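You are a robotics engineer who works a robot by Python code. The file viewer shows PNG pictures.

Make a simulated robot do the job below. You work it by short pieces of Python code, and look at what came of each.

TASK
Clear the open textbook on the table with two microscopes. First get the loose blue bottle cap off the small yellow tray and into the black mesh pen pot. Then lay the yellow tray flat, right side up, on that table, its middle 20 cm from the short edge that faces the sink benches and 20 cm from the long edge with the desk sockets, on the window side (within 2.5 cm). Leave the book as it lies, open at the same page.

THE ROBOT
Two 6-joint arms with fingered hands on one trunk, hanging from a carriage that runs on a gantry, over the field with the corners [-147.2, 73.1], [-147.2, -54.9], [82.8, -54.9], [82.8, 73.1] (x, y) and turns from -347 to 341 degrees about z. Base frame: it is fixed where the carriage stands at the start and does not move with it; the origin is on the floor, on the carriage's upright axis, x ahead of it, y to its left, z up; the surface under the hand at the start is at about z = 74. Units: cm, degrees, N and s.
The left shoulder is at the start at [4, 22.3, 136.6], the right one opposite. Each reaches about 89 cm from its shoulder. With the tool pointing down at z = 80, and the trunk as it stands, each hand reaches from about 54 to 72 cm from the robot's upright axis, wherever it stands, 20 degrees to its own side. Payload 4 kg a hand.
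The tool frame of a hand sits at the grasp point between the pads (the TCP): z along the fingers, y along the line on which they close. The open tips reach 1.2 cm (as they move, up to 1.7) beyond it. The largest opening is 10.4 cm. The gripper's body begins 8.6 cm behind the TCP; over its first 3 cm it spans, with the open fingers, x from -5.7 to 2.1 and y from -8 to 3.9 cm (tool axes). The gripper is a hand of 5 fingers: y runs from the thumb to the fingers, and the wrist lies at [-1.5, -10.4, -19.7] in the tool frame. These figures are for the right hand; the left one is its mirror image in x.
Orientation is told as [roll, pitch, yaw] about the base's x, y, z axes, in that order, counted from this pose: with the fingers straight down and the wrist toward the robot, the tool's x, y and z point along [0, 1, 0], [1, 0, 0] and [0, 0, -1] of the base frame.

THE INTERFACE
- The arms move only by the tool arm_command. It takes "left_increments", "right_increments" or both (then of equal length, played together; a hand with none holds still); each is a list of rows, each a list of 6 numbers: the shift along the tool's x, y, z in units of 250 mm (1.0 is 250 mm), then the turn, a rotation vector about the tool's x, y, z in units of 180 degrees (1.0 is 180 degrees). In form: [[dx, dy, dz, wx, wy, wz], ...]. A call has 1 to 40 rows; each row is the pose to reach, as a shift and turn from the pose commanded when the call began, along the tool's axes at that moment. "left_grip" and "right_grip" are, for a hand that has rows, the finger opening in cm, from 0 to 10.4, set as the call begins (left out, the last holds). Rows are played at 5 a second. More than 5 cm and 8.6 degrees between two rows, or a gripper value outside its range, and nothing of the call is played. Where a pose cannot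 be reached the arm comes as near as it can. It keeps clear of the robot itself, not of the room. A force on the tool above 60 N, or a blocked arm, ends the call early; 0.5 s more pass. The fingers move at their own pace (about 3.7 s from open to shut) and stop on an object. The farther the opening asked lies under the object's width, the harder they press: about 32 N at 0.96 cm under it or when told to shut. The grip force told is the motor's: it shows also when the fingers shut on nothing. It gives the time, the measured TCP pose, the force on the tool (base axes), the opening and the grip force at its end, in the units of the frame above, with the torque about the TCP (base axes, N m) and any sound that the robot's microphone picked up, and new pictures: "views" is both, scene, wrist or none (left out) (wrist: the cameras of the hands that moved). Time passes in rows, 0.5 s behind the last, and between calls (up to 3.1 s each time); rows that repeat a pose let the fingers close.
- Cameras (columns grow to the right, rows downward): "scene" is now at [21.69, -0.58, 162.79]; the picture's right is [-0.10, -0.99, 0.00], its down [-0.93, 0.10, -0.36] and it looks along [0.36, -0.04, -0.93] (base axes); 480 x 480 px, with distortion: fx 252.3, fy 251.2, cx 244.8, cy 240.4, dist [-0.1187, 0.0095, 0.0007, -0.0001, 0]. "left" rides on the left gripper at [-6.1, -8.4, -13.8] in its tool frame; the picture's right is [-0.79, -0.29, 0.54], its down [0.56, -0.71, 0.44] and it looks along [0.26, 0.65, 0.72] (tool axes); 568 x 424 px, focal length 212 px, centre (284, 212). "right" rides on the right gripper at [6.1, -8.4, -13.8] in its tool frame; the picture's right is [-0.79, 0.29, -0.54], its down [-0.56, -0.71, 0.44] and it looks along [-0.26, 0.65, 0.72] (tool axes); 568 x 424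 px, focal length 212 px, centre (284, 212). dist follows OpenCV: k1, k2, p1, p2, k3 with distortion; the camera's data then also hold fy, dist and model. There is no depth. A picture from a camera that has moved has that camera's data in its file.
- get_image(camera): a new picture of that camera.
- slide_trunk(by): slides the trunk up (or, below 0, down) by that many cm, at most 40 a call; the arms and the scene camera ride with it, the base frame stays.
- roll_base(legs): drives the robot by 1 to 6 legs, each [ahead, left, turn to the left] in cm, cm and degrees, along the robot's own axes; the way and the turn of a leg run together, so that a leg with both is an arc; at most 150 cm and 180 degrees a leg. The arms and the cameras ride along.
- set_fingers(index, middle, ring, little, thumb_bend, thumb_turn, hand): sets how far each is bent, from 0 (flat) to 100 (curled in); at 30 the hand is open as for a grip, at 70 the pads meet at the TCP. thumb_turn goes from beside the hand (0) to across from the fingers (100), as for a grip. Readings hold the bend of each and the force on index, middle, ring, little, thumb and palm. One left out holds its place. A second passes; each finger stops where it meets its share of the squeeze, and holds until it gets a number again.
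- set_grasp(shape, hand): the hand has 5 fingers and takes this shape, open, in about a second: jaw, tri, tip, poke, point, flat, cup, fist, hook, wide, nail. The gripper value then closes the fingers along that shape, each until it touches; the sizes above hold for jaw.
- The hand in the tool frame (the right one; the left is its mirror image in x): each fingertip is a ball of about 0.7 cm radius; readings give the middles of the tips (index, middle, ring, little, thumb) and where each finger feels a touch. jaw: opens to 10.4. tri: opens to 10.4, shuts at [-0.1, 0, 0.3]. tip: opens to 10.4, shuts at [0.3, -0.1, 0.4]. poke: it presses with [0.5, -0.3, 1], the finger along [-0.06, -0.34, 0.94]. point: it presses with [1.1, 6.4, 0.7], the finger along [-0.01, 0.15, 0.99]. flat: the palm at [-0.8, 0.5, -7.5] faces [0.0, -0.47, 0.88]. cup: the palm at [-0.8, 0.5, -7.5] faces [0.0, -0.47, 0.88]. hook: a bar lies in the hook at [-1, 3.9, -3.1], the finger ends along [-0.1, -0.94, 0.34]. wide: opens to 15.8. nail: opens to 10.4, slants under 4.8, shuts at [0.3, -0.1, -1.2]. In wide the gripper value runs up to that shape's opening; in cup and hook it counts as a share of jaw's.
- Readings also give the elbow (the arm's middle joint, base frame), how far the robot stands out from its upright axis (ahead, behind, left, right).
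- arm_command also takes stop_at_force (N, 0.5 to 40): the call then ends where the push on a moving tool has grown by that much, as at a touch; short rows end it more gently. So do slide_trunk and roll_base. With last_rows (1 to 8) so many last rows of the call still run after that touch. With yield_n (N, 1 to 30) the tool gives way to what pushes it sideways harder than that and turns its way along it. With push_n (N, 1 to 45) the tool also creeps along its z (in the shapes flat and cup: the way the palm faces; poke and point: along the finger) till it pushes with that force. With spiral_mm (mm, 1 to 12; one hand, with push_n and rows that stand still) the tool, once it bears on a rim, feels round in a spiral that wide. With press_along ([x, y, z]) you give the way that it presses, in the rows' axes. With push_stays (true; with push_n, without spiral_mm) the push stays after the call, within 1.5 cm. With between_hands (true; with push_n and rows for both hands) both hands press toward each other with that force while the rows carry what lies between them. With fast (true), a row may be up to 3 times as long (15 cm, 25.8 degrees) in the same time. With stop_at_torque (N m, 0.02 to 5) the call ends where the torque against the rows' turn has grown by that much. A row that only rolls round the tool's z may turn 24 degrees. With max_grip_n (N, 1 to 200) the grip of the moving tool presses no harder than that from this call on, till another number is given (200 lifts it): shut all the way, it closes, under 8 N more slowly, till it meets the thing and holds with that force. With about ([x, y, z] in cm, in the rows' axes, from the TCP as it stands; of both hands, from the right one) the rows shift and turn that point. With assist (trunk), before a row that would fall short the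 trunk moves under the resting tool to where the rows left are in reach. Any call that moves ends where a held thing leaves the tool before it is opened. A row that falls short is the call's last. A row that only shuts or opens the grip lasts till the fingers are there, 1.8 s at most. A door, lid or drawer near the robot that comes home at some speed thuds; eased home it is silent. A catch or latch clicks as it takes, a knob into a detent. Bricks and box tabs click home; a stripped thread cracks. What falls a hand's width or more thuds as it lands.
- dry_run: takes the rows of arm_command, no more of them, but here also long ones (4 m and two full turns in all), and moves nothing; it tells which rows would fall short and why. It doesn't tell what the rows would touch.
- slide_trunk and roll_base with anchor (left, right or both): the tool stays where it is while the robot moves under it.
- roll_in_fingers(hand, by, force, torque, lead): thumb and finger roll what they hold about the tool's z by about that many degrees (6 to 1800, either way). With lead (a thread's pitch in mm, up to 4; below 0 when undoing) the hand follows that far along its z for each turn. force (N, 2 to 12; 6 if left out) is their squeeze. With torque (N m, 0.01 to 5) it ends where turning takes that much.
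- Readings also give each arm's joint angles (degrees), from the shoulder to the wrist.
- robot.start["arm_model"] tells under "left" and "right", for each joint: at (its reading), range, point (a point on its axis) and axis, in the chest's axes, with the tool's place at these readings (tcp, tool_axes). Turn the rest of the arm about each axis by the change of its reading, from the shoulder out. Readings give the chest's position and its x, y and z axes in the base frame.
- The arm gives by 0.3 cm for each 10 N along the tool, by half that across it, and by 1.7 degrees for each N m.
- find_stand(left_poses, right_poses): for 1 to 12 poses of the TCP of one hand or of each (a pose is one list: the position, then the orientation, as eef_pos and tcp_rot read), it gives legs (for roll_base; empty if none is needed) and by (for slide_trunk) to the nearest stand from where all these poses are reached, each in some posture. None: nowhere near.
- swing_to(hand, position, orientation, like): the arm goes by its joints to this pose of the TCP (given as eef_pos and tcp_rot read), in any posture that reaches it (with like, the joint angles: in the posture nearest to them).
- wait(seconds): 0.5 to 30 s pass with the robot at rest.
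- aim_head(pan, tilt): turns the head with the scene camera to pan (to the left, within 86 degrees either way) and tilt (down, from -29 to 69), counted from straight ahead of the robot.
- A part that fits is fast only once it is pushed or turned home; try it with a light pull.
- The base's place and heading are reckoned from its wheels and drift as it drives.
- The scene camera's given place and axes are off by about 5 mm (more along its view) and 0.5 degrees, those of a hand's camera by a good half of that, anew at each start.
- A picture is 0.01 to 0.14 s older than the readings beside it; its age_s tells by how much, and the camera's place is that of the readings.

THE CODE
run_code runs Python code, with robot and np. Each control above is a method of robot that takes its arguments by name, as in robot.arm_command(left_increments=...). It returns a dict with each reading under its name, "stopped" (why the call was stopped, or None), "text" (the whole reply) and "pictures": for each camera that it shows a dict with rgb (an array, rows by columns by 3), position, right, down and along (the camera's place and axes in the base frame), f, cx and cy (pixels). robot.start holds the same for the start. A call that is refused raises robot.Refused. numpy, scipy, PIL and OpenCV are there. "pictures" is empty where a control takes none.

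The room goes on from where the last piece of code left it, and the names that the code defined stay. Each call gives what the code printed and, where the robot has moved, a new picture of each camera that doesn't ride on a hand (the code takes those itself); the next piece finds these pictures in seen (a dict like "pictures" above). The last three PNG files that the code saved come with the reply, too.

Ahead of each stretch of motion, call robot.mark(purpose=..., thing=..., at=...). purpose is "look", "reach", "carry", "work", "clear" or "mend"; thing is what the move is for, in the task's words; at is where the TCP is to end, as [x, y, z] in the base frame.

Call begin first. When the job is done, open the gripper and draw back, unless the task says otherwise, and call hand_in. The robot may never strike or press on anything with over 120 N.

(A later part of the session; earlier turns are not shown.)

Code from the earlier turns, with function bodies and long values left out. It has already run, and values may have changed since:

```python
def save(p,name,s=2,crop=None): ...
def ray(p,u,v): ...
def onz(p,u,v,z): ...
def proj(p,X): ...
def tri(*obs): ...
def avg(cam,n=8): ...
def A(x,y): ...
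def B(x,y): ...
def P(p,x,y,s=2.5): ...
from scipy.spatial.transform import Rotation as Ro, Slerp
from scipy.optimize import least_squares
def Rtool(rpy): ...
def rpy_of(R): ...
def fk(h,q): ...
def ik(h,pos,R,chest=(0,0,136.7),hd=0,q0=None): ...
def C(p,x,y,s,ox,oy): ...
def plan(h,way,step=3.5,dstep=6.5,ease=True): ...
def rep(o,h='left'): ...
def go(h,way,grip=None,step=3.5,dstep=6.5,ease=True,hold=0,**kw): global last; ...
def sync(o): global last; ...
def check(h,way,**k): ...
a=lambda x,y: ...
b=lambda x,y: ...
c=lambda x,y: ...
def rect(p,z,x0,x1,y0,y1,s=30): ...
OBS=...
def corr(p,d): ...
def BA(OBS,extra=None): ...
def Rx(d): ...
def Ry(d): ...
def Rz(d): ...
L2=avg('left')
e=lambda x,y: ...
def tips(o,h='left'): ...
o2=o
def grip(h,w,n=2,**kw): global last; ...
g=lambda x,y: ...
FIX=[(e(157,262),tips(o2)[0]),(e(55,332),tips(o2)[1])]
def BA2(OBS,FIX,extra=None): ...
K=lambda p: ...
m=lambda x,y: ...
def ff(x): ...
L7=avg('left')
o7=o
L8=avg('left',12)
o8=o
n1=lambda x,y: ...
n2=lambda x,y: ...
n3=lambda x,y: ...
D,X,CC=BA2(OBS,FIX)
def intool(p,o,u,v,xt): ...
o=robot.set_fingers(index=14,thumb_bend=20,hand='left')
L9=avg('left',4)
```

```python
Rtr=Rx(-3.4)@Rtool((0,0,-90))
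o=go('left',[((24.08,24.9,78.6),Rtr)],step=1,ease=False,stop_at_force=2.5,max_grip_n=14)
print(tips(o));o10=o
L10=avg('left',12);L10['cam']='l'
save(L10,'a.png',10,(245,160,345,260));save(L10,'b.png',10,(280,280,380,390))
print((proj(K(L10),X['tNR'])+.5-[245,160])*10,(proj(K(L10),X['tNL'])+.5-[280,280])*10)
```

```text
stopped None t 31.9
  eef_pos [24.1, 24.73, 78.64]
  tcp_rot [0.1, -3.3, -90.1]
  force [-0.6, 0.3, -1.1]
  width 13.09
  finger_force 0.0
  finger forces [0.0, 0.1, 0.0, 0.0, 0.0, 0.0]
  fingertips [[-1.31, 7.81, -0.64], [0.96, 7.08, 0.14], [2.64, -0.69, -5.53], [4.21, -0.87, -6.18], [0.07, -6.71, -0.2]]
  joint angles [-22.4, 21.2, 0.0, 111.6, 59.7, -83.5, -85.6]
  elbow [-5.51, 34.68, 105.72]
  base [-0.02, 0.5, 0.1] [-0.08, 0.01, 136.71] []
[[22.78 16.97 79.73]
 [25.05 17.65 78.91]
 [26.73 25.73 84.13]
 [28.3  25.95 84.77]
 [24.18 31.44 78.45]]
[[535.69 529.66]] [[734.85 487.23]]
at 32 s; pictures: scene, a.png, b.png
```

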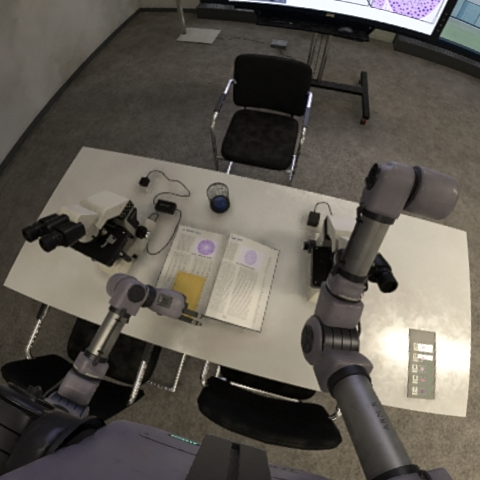

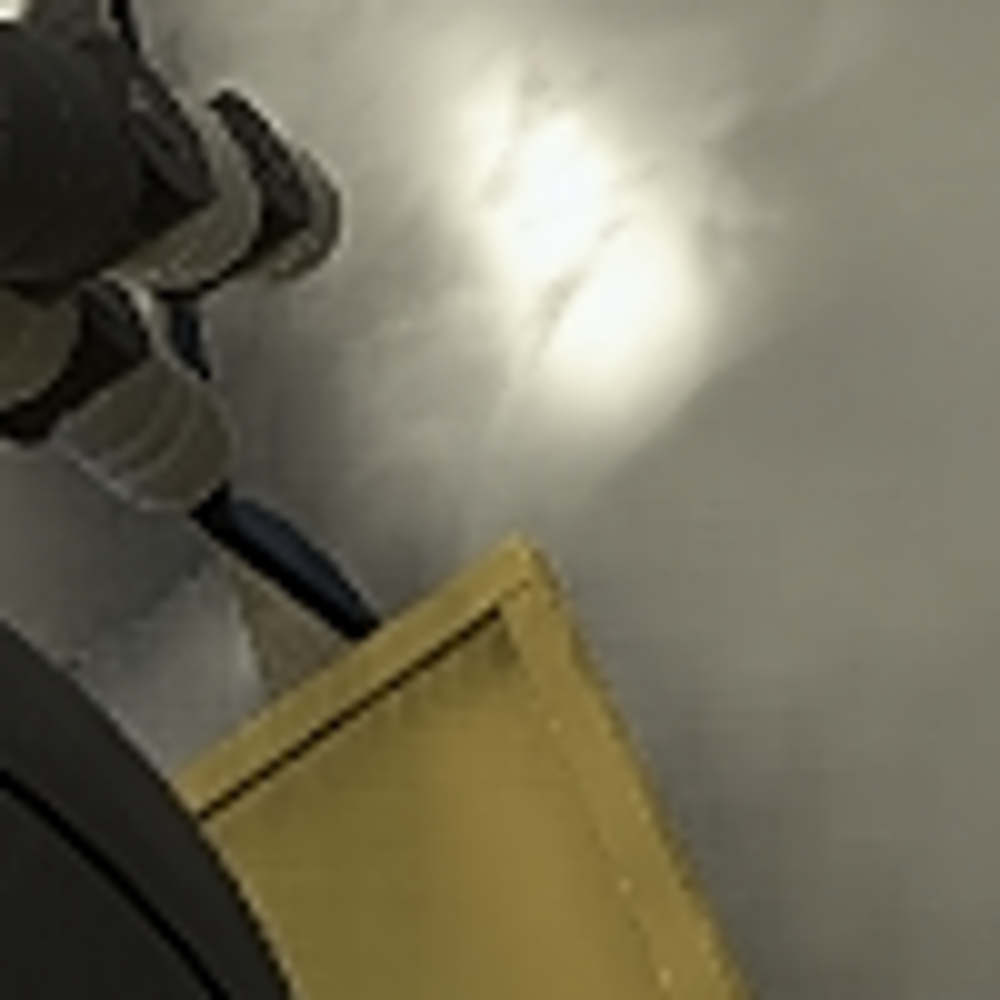

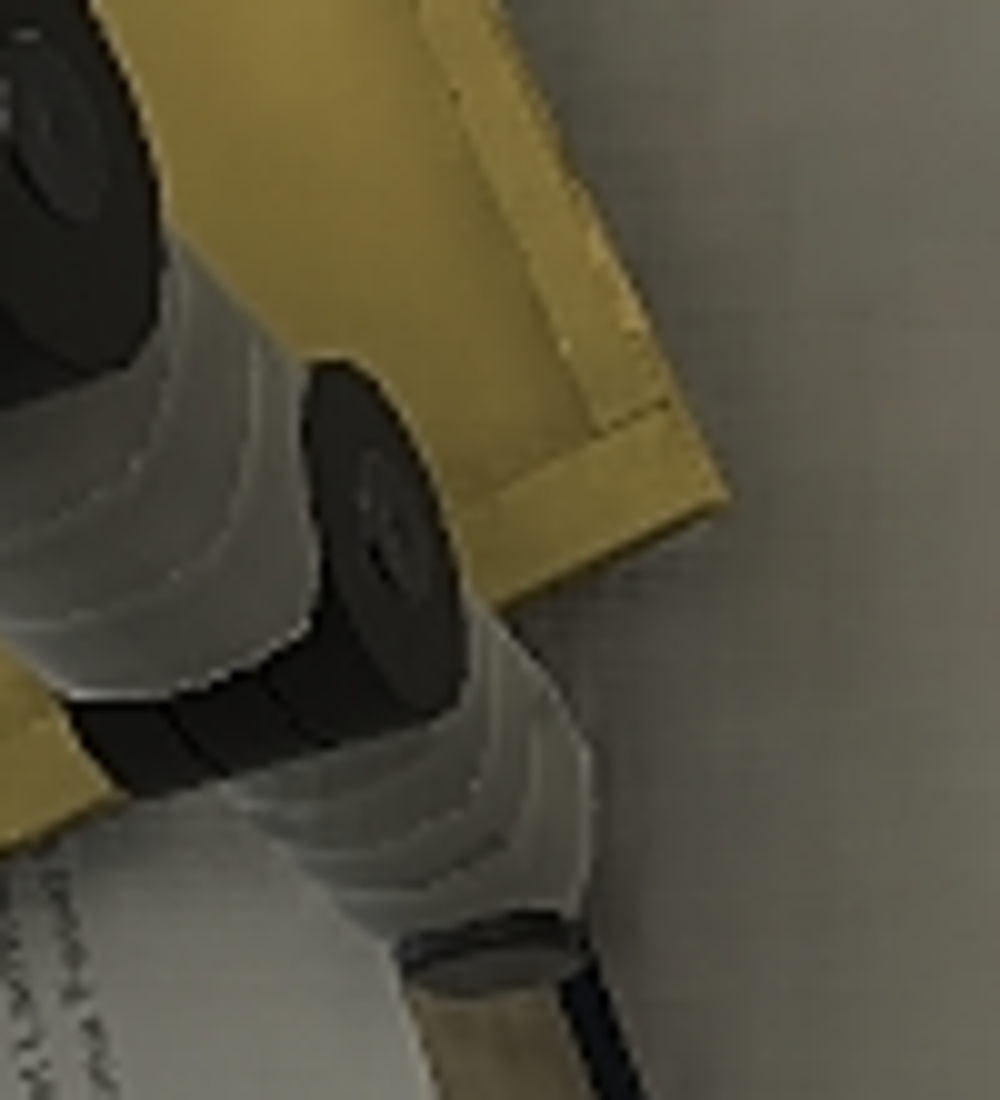

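```python
k1=lambda x,y:C(L10,x,y,10,245,160);k2=lambda x,y:C(L10,x,y,10,280,280)
OBS['tNR'].append(k1(522,531));OBS['tNL'].append(k2(724,494))
FIX.append((k1(167,446),tips(o10)[1]))
D,X,CC=BA2(OBS,FIX)
print('page edge',onz(K(L10),*k1(268,697)[1:],77.1),onz(K(L10),*k2(410,1000)[1:],76.4))
print((proj(K(L10),tips(o10)[:2])+.5-[245,160])*10)
```

```text
[[ 0.11  0.03  0.73  0.12 -0.37  0.11]
 [-0.14 -0.03  0.49 -0.27 -0.21  0.51]
 [-0.04  0.06 -0.16 -0.08 -0.08 -0.04]] rms 0.529594417490968
cap [40.69 26.13 79.1 ] [1.2, 0.1, 0.7, 0.7, 0.7, 0.3, 0.5]
tFR [38.09 20.28 77.5 ] [0.1, 0.3, 0.2, 0.6, 0.8, 0.3, 0.2]
tFL [38.07 30.65 77.17] [0.3, 0.3, 0.3, 0.2, 0.7, 0.4, 0.1, 0.3]
tNR [22.56 20.32 77.5 ] [0.2, 0.5, 0.7, 0.1, 0.2, 0.2]
tNL [22.57 30.58 76.87] [0.2, 0.3, 0.4, 0.1, 0.1]
pFL [55.3  36.69 76.33] [0.1, 0.1, 0.3, 0.1]
21 [53.89 34.43 76.42] [0.3, 0.1, 0.2]
bFR [55.55 -2.12 74.47] [0.2, 0.1, 0.0, 0.4]
bNR [25.64 -2.17 74.49] [0.4, 0.9, 0.5, 0.2, 0.8]
purple [48.82 23.83 77.02] [0.4, 0.4, 0.4, 0.5]
pottop [68.25 24.87 84.08] [0.7, 0.1, 0.3, 0.5]
potbot [68.39 24.98 75.24] [0.2, 0.5, 0.4, 0.7]
TFR [ 84.6  -78.39  74.12] [0.3, 0.3, 0.1, 0.0]
TNR [ 12.56 -78.63  74.13] [0.4, 0.5, 0.1, 0.2]
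TFL [ 84.19 100.96  74.12] [0.0, 0.1, 0.1]
TNL [ 12.23 100.93  74.12] [0.0, 0.0]
slFL [ 38.9  -52.7   74.41] [0.2, 0.4, 0.1, 0.3, 0.4]
slFR [ 39.62 -62.81  74.84] [0.4, 0.3, 0.2, 0.1, 0.2]
gut [25.87 17.66 77.03] [0.4, 0.5, 0.2]
ridge [25.8  15.91 80.18] [0.2, 0.2]
page edge [25.85 19.76 77.1 ] [25.95 32.22 76.4 ]
[[283.02 206.3 ]
 [174.13 427.07]]
at 32 s; pictures: none, as the robot has not moved
```

```python
o=go('left',[((24.08,25.5,77.9),None),((24.08,25.6,76.95),None)],step=.6,ease=False,stop_at_force=2.5)
print(tips(o))
if o['stopped'] is None:
    o=robot.set_fingers(index=42,middle=42,thumb_bend=42,hand='left');last=o;rep(o);print(o['left_bend'],o['left_mean force']);print(tips(o))
o11=o
L11=avg('left',8);L11['cam']='l'
save(L11,'a.png',2.5);save(L11,'b.png',5,(215,160,400,400))
```

```text
stopped None t 33.1
  eef_pos [24.13, 25.53, 76.97]
  tcp_rot [0.1, -3.3, -90.1]
  force [-0.3, 0.2, -0.2]
  width 13.44
  finger_force 0.0
  finger forces [0.0, 0.1, 0.0, 0.0, 0.0, 0.0]
  fingertips [[-1.36, 8.06, -0.95], [0.96, 7.08, 0.14], [2.64, -0.69, -5.53], [4.21, -0.87, -6.18], [0.07, -6.71, -0.2]]
  joint angles [-21.6, 21.0, 0.0, 107.7, 60.0, -82.2, -88.5]
  elbow [-5.01, 34.77, 105.44]
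  base [-0.02, 0.5, 0.1] [-0.08, 0.01, 136.71] []
[[22.75 17.54 78.38]
 [25.08 18.45 77.24]
 [26.76 26.53 82.46]
 [28.33 26.75 83.1 ]
 [24.21 32.24 76.78]]
stopped None t 34.4
  eef_pos [24.11, 25.56, 76.97]
  tcp_rot [0.1, -3.2, -90.1]
  force [-0.4, -0.7, -0.2]
  width 11.03
  finger_force 2.6
  finger forces [0.0, 2.7, 0.0, 0.0, 2.5, 0.1]
  fingertips [[-1.09, 5.81, 0.27], [1.01, 5.05, 0.62], [2.64, -0.69, -5.53], [4.21, -0.87, -6.18], [0.01, -6.76, -0.07]]
  joint angles [-21.6, 21.1, 0.0, 107.7, 60.0, -82.2, -88.5]
  elbow [-5.01, 34.77, 105.44]
  base [-0.02, 0.5, 0.1] [-0.08, 0.02, 136.71] [('left_touch', [None, [1.04, 4.54, 0.29], None, None, [0.0, -5.8, -0.4]])]
[31.0, 36.0, 95.0, 96.0, 20.0, 98.0] [-0.08, 0.06, -0.14]
[[23.01 19.75 77.02]
 [25.11 20.48 76.63]
 [26.74 26.55 82.46]
 [28.31 26.77 83.1 ]
 [24.13 32.31 76.66]]
at 34 s; pictures: scene, a.png, b.png
```

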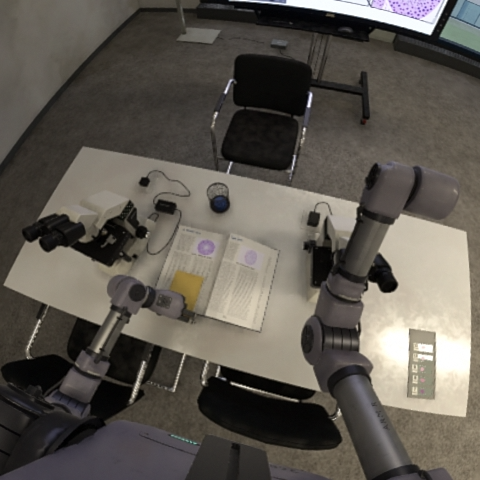

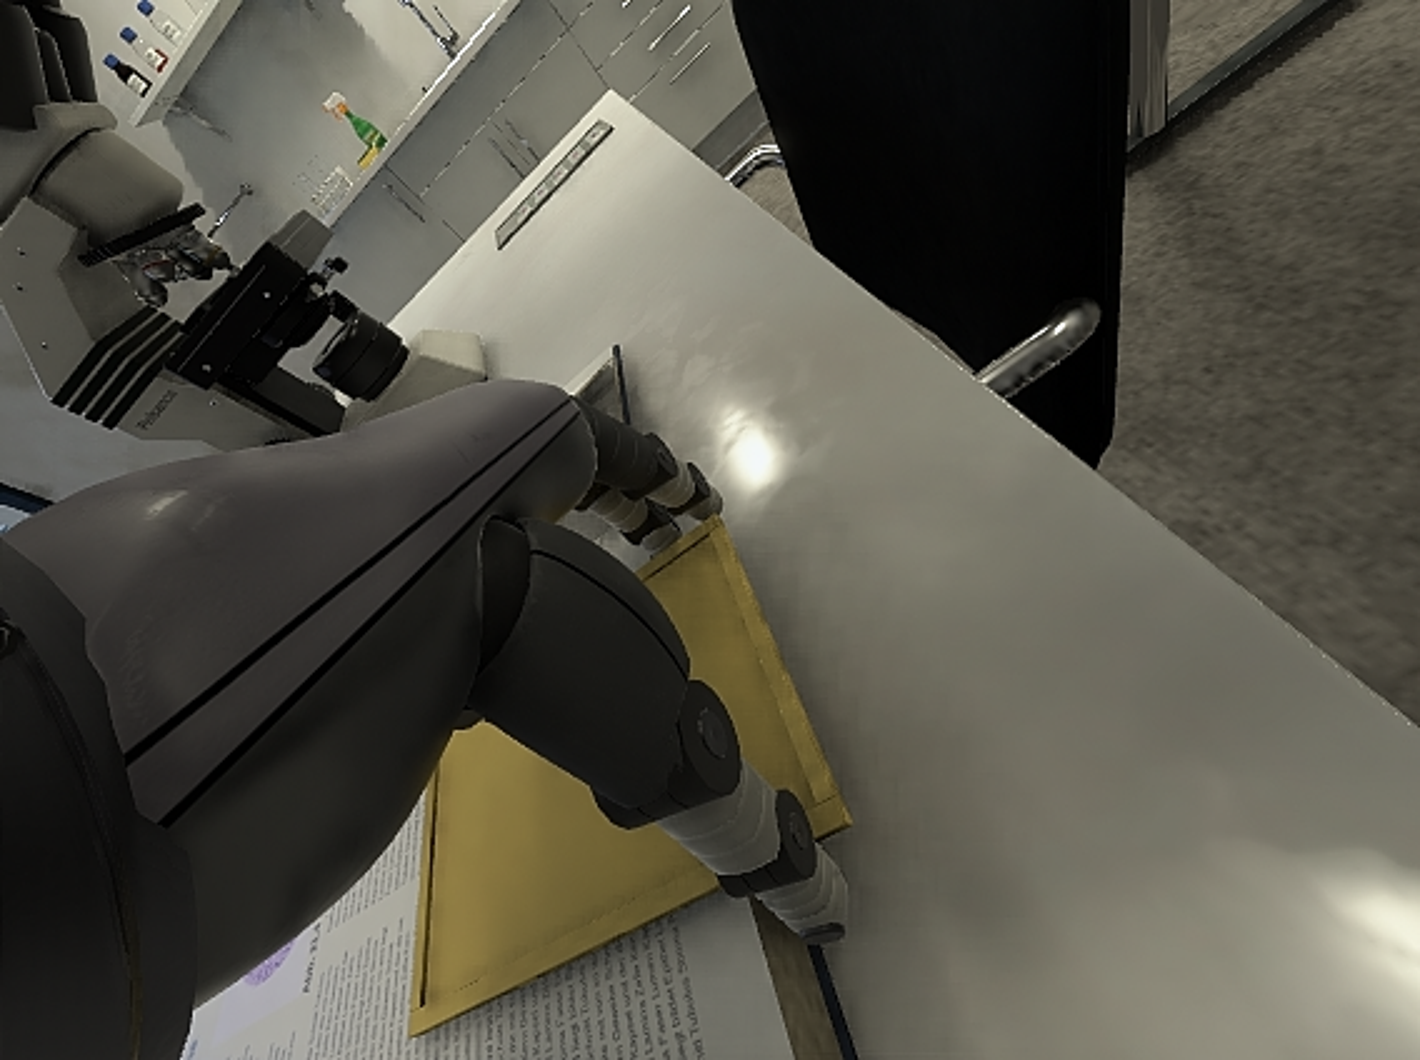

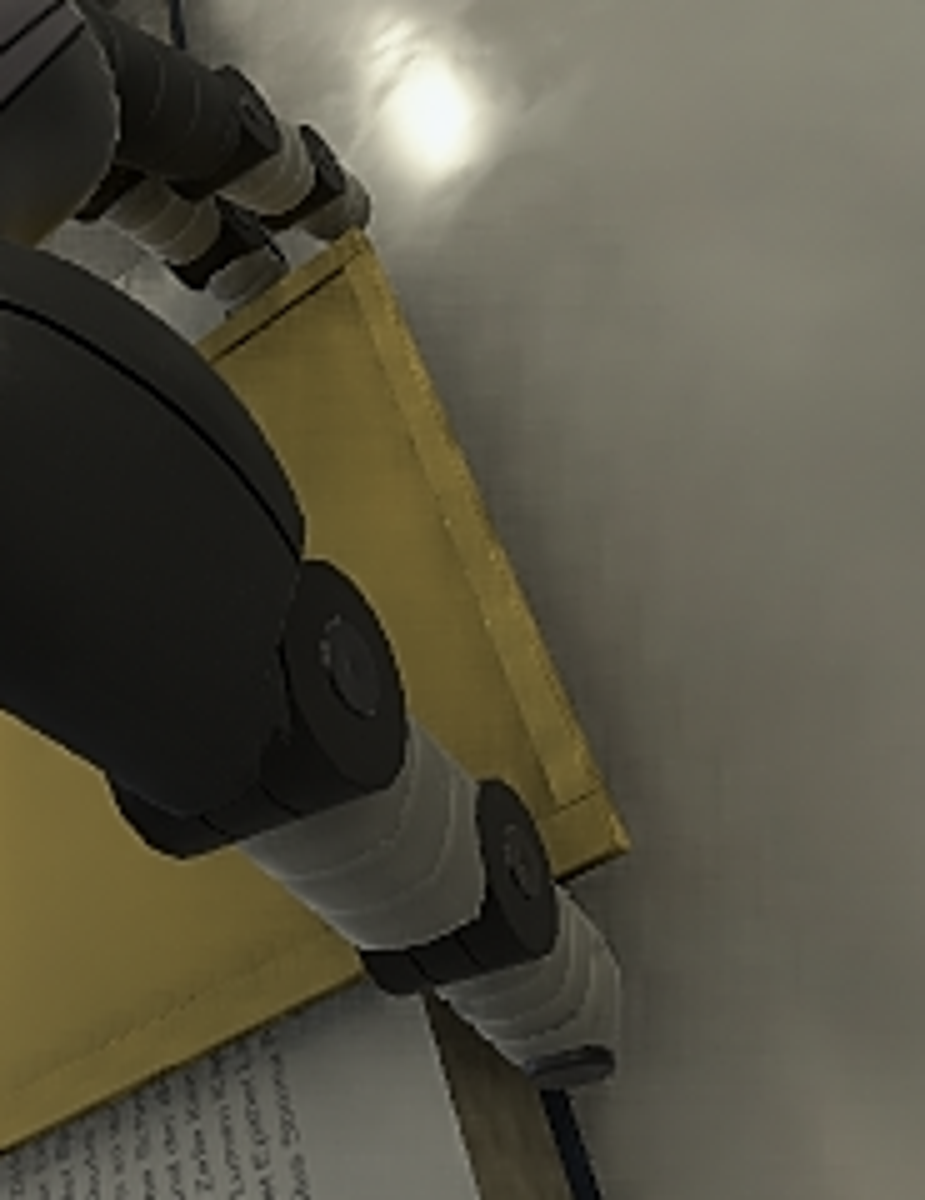

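```python
o=robot.wait(seconds=1);last=o;rep(o);print(o['left_bend'],o['left_mean force']);print(tips(o))
L11=avg('left',8);L11['cam']='l';o11=o
save(L11,'b.png',5,(215,160,400,400))
```

```text
stopped None t 35.4
  eef_pos [24.11, 25.57, 76.97]
  tcp_rot [0.1, -3.2, -90.1]
  force [-0.2, -0.3, 0.6]
  width 10.85
  finger_force 3.1
  finger forces [0.0, 3.2, 0.1, 0.1, 3.0, 0.0]
  fingertips [[-1.15, 5.54, 0.3], [1.12, 4.83, 0.67], [2.64, -0.69, -5.53], [4.21, -0.87, -6.18], [0.15, -6.81, -0.24]]
  joint angles [-21.6, 21.1, 0.0, 107.7, 60.0, -82.2, -88.5]
  elbow [-5.01, 34.77, 105.44]
  base [-0.02, 0.5, 0.1] [-0.08, 0.02, 136.71] [('left_touch', [None, [1.04, 4.39, 0.22], None, None, [-0.06, -5.99, -0.41]])]
[34.0, 38.0, 95.0, 96.0, 20.0, 98.0] [0.08, 0.09, -0.02]
[[22.95 20.02 76.98]
 [25.22 20.71 76.57]
 [26.74 26.56 82.46]
 [28.31 26.78 83.1 ]
 [24.27 32.38 76.83]]
at 35 s; pictures: scene, b.png
```

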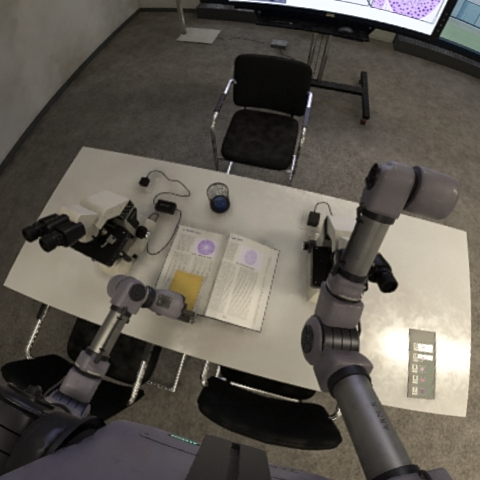

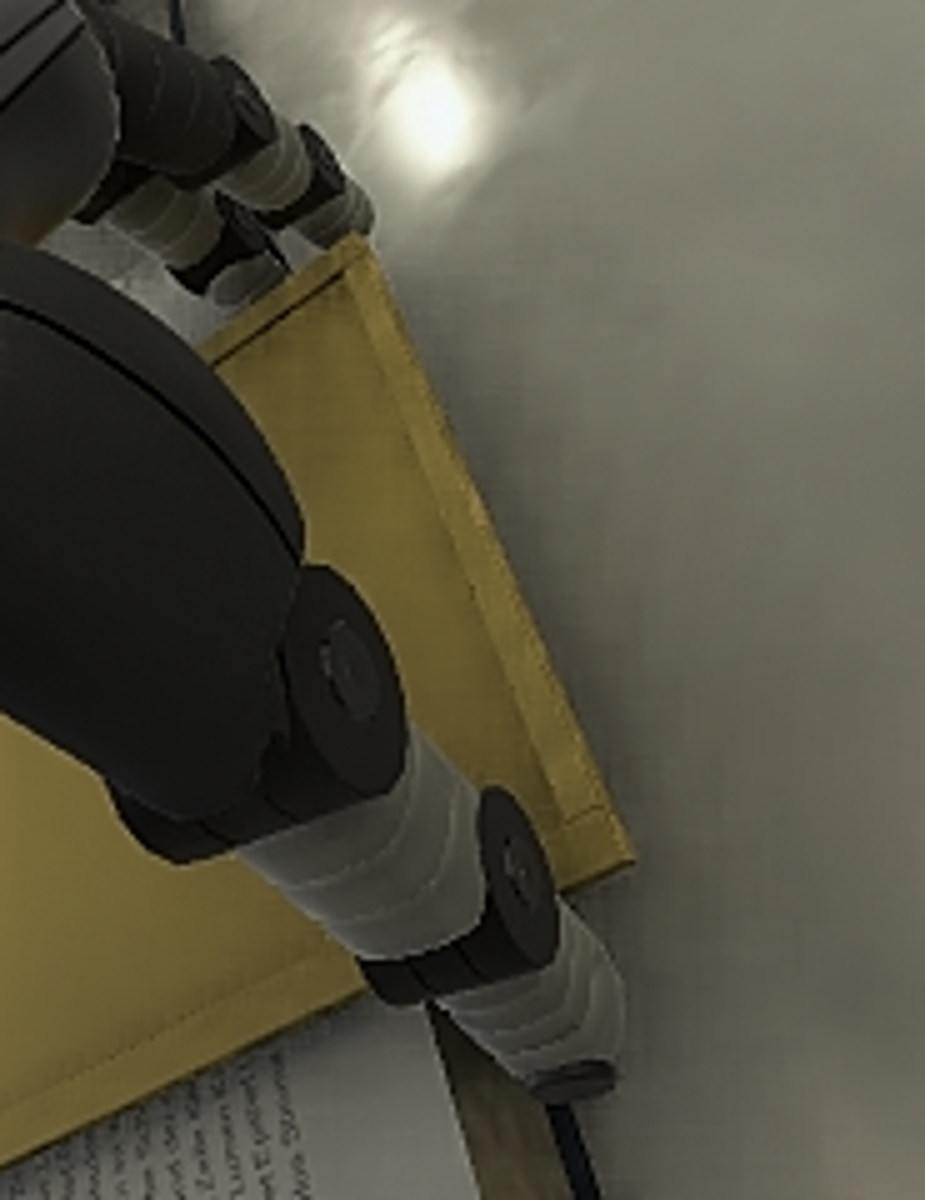

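```python
o=robot.set_grasp(shape='tri',hand='left');last=o;rep(o);print(o['left_bend'],o.get('left_mean force'))
o=grip('left',9.0,n=1,max_grip_n=14);print(o['left_bend'],o.get('left_mean force'));print(tips(o))
L11=avg('left',8);L11['cam']='l';o11=o
save(L11,'b.png',5,(215,160,400,400))
```

```text
stopped None t 36.3
  eef_pos [24.12, 25.57, 76.97]
  tcp_rot [0.1, -3.2, -90.1]
  force [-0.3, 0.0, -0.5]
  width 10.12
  finger_force 0.0
  finger forces [0.0, 0.2, 0.0, 0.0, 0.1, 0.1]
  fingertips [[-1.11, 5.78, 0.27], [0.93, 5.17, 0.58], [2.64, -0.69, -5.53], [4.21, -0.87, -6.18], [0.15, -6.81, -0.24]]
  joint angles [-21.6, 21.1, 0.0, 107.7, 60.0, -82.2, -88.5]
  elbow [-5.01, 34.77, 105.44]
  base [-0.02, 0.5, 0.1] [-0.08, 0.02, 136.71] []
[30.0, 36.0, 95.0, 96.0, 25.0, 98.0] None
stopped None t 37.4
  eef_pos [24.08, 25.58, 76.99]
  tcp_rot [-0.1, -3.2, -90.1]
  force [-1.5, 0.2, 0.1]
  width 9.93
  finger_force 14.5
  finger forces [7.9, 6.0, 0.0, 0.0, 13.6, 0.0]
  fingertips [[-1.11, 5.54, 0.46], [1.01, 5.2, 0.4], [2.56, -0.57, -6.03], [4.22, -0.84, -6.57], [0.0, -6.12, 0.07]]
  joint angles [-21.7, 21.1, 0.0, 107.8, 59.9, -82.2, -88.4]
  elbow [-4.85, 34.51, 105.64]
  base [-0.02, 0.5, 0.1] [-0.09, 0.02, 136.71] [('left_touch', [[-1.0, 4.9, -0.1], [1.01, 4.94, -0.02], None, None, [0.13, -5.51, 0.0]])]
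[33.0, 35.0, 98.0, 99.0, 30.0, 98.0] [-0.21, 0.53, 0.34]
[[22.96 20.03 76.84]
 [25.08 20.36 76.88]
 [26.65 26.48 82.97]
 [28.31 26.78 83.5 ]
 [24.09 31.69 76.58]]
at 37 s; pictures: scene, b.png
```

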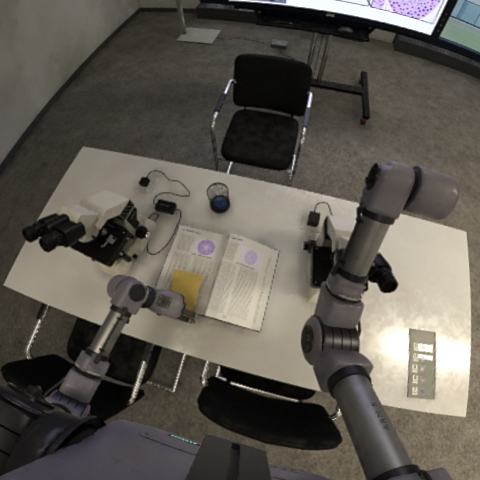

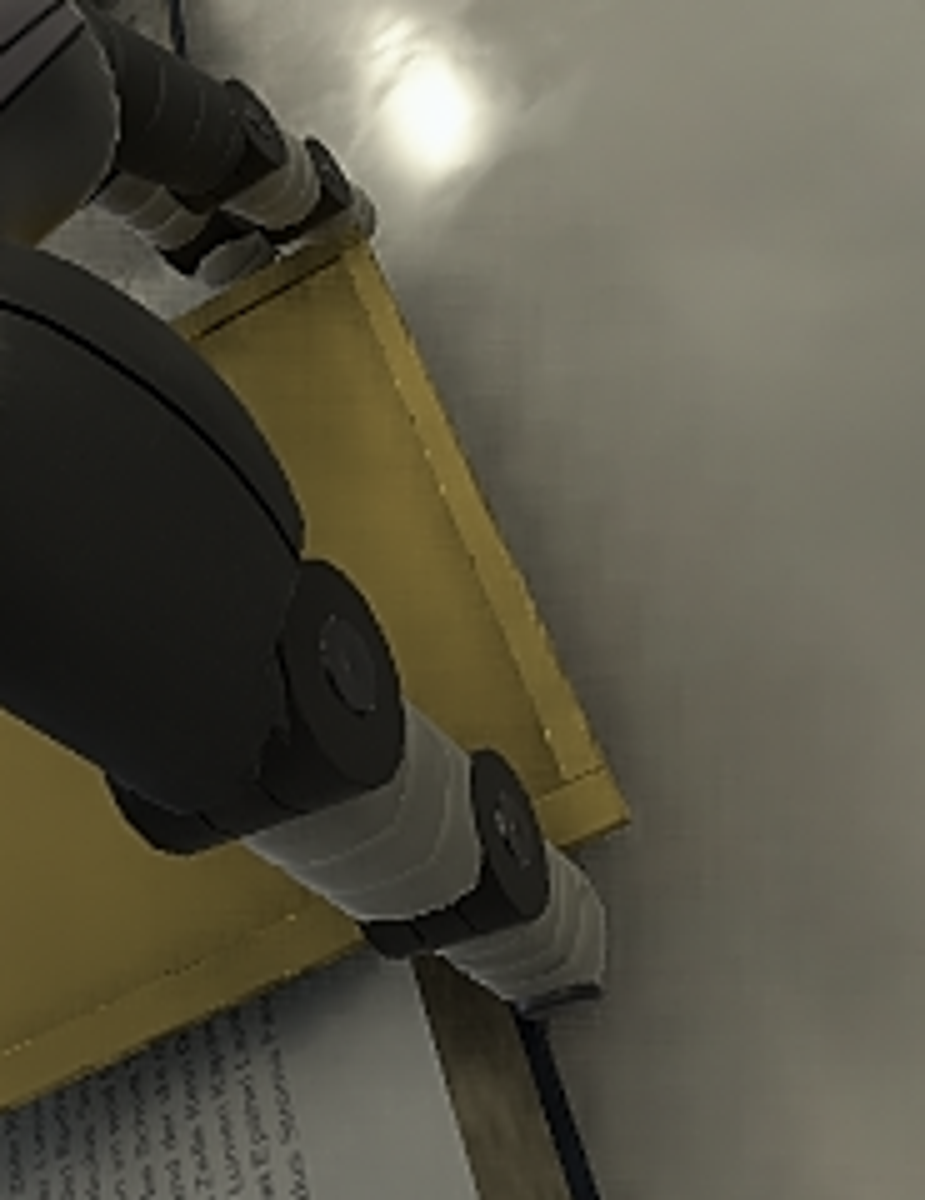

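```python
robot.mark(purpose="carry",thing="yellow tray",at=[59,-56,75.3])
o=go('left',[((24.08,25.3,84),None)],step=1.5)
print(o['left_wrist_torque'])
L12=avg('left',8);L12['cam']='l';o12=o;S3=avg('scene');S3['cam']='s'
save(L11,'a.png',2.5);save(L12,'b.png',2.5);save(S3,'c.png',8,(130,220,260,350))
```

```text
stopped stopped in row 6 (left hand): the held thing left the tool; the commanded pose is now the measured one t 38.9
  eef_pos [24.03, 25.35, 83.32]
  tcp_rot [-0.1, -3.3, -90.1]
  force [0.1, 0.0, -0.2]
  width 9.1
  finger_force 0.1
  finger forces [0.1, 0.0, 0.0, 0.1, 0.0, 0.1]
  fingertips [[-0.99, 5.06, 0.35], [1.01, 5.2, 0.4], [2.61, -0.81, -5.61], [4.23, -1.06, -6.21], [-0.04, -5.13, 0.37]]
  joint angles [-25.1, 27.7, 0.0, 120.8, 64.1, -83.3, -77.7]
  elbow [-6.45, 38.44, 107.48]
  base [-0.02, 0.5, 0.1] [-0.09, 0.03, 136.71] []
[-0.01, 0.01, 0.0]
at 39 s; pictures: scene, a.png, b.png, c.png
```

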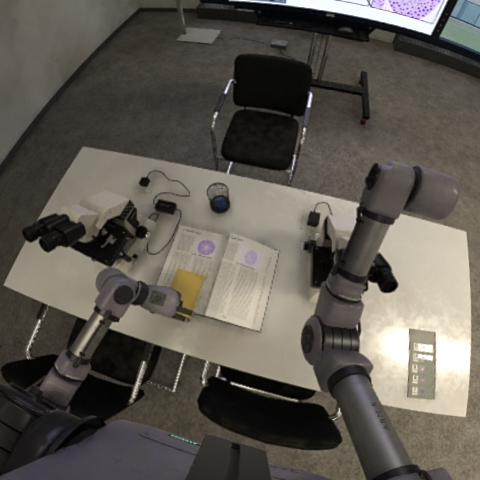

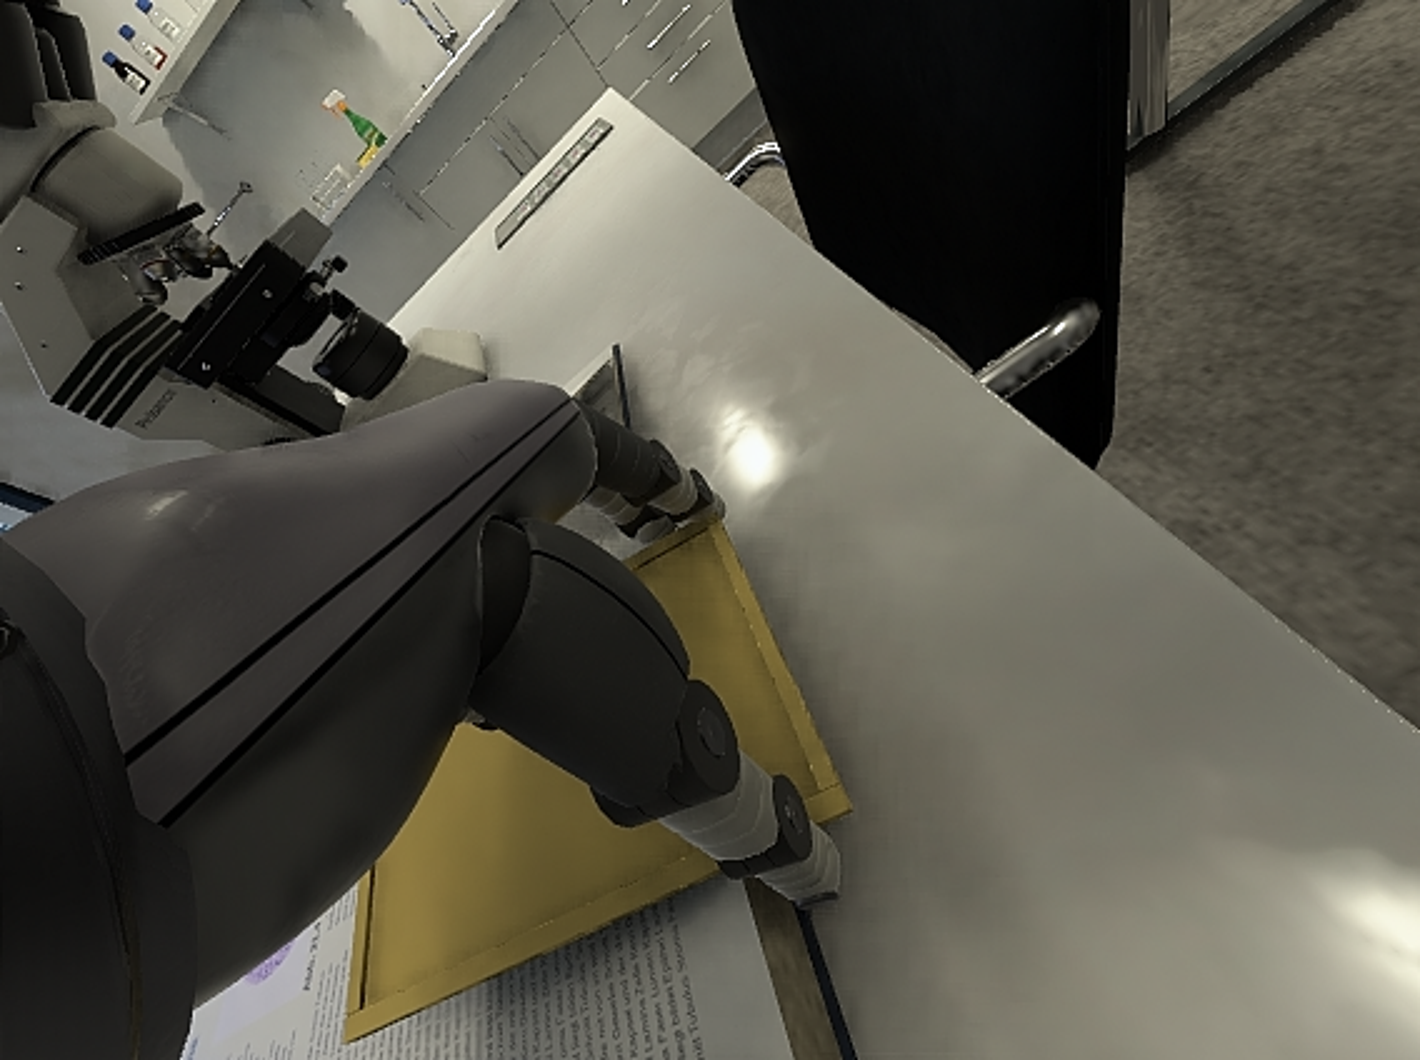

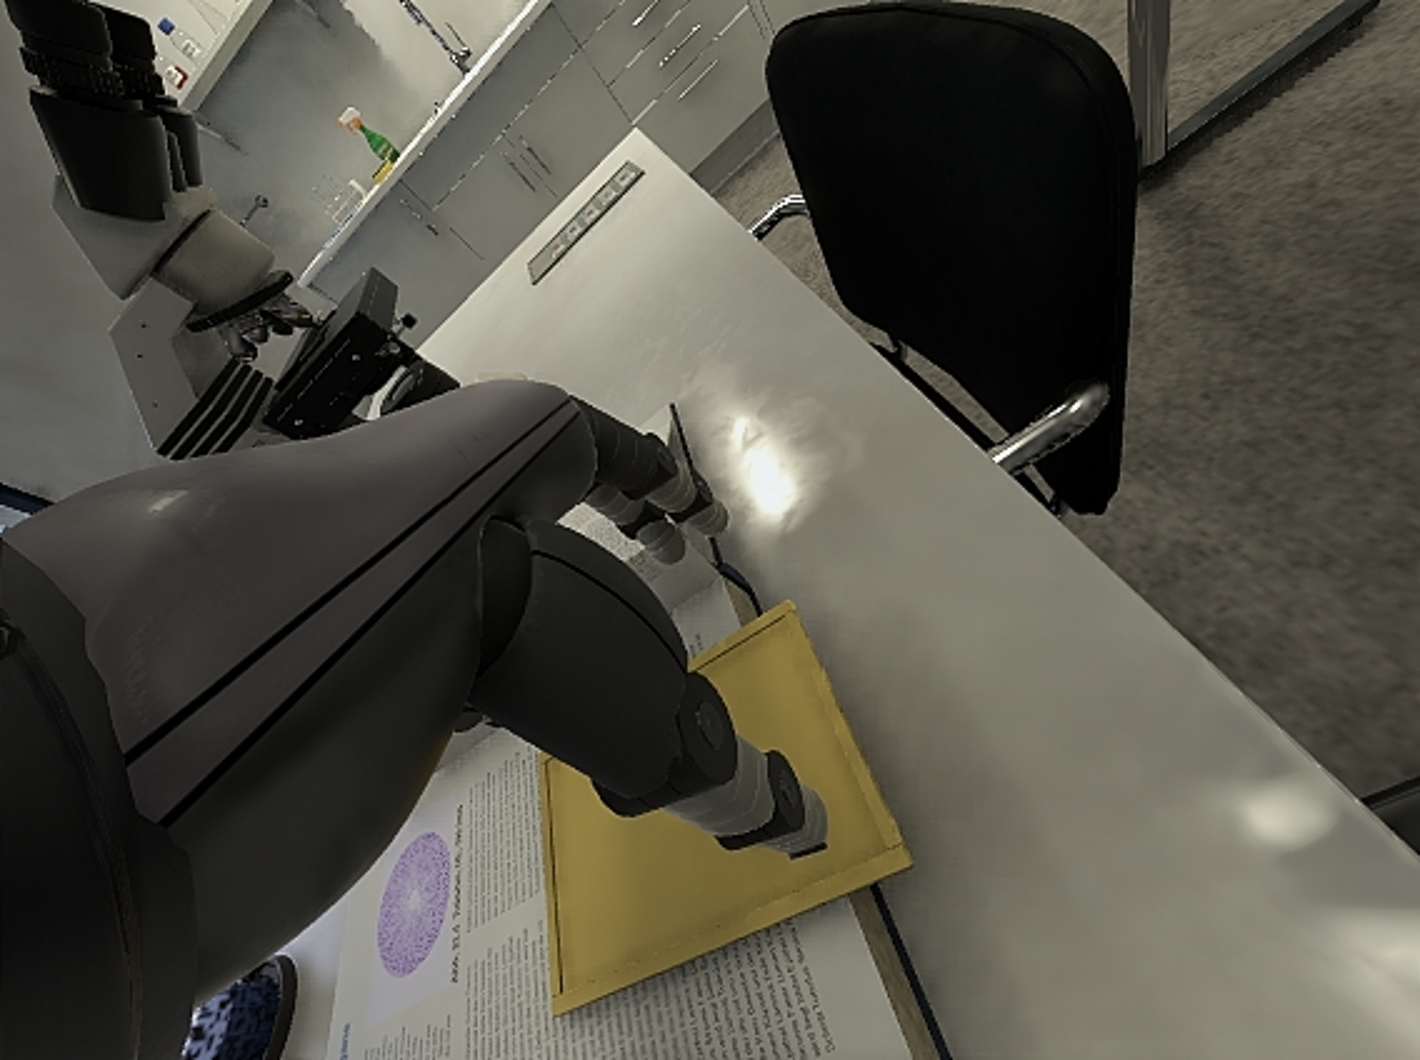

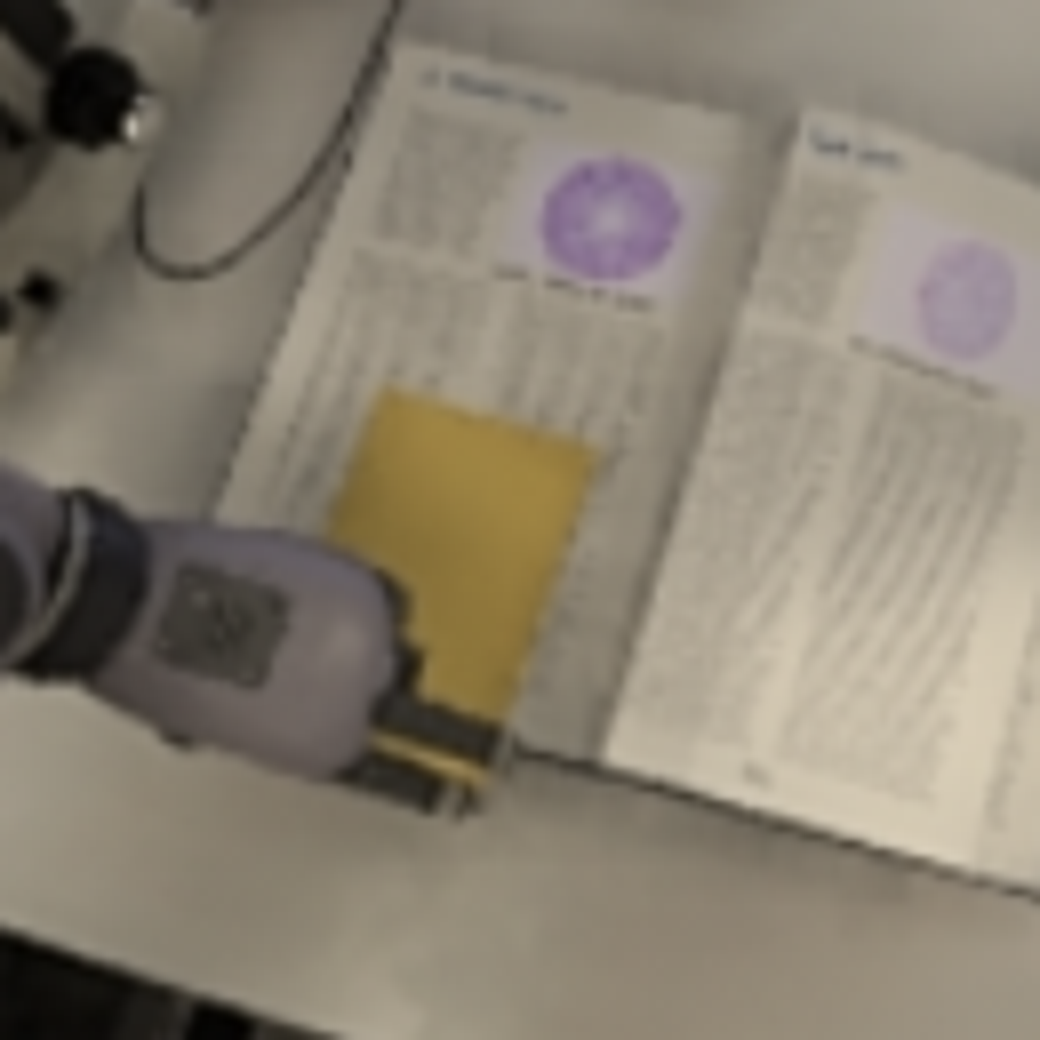

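```python
print([x for x in o12['text'].split('\n') if not x.startswith(('left_','right_'))])
TW,TL=10.3,15.52
TC={'NR':(-TL/2,-TW/2,0),'NL':(-TL/2,TW/2,0),'FL':(TL/2,TW/2,0),'FR':(TL/2,-TW/2,0)}
def traypose(obs,x0):
    def f(x):
        R=Ro.from_euler('xyz',x[3:],degrees=True).as_matrix()
        return np.concatenate([(proj(K(p),x[:3]+R@np.array(TC[n]))[0]-[u,v])/(.4 if p['cam']=='l' else .6) for n,(p,u,v) in obs])
    s=least_squares(f,x0);R=Ro.from_euler('xyz',s.x[3:],degrees=True).as_matrix()
    cs={n:s.x[:3]+R@np.array(c) for n,c in TC.items()}
    print('pose',s.x,'res',s.fun);print(cs);return s.x,cs
q=lambda x,y:C(L11,x,y,5,215,160)
traypose([('NR',q(360,227)),('NL',q(627,819)),('FL',P(L11,344,1041))],[30.3,25.5,77.2,-3,0,0])
s3=lambda x,y:C(S3,x,y,8,130,220)
tp,tc=traypose([('NR',P(L12,790,599)),('NL',P(L12,913,864)),('FL',P(L12,554,1016)),('FL',s3(383,387)),('FR',s3(602,450))],[30.3,25.5,77.2,-3,0,0])
save(L11,'a.png',14,(240,175,310,235));save(L11,'b.png',12,(280,295,360,375))
```

```text
['time: 38.9', "left joints allow a turn about the tool's z of: [30.0, -100.0]", 'trunk travel left (down, up): [-53.9, 26.1]', 'robot x, y, heading: [-0.02, 0.5, 0.1]', 'stands out: [67.3, 12.5, 45.4, 29.0]', 'chest position: [-0.09, 0.03, 136.71]', 'chest axes: [[1.0, 0.0, -0.0001], [0.0, 1.0, 0.0001], [0.0001, -0.0001, 1.0]]', 'head pan, tilt: [15.0, 68.1]', 'stopped in row 6 (left hand): the held thing left the tool; the commanded pose is now the measured one']
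pose [ 30.22  26.04  78.08  -4.93 -11.16   0.94] res [ 0.  0. -0. -0. -0.  0.]
{'NR': array([22.61, 20.78, 77.02]), 'NL': array([22.61, 31.04, 76.15]), 'FL': array([37.84, 31.29, 79.15]), 'FR': array([37.83, 21.03, 80.02])}
pose [30.93 26.15 77.38 -2.4  -0.51 -1.21] res [ 0.18 -0.14 -0.07  0.    0.05  0.04  0.2  -0.34 -0.13 -0.45]
{'NR': array([23.06, 21.17, 77.52]), 'NL': array([23.28, 31.46, 77.09]), 'FL': array([38.8 , 31.13, 77.23]), 'FR': array([38.58, 20.84, 77.66])}
at 39 s; pictures: a.png, b.png
```

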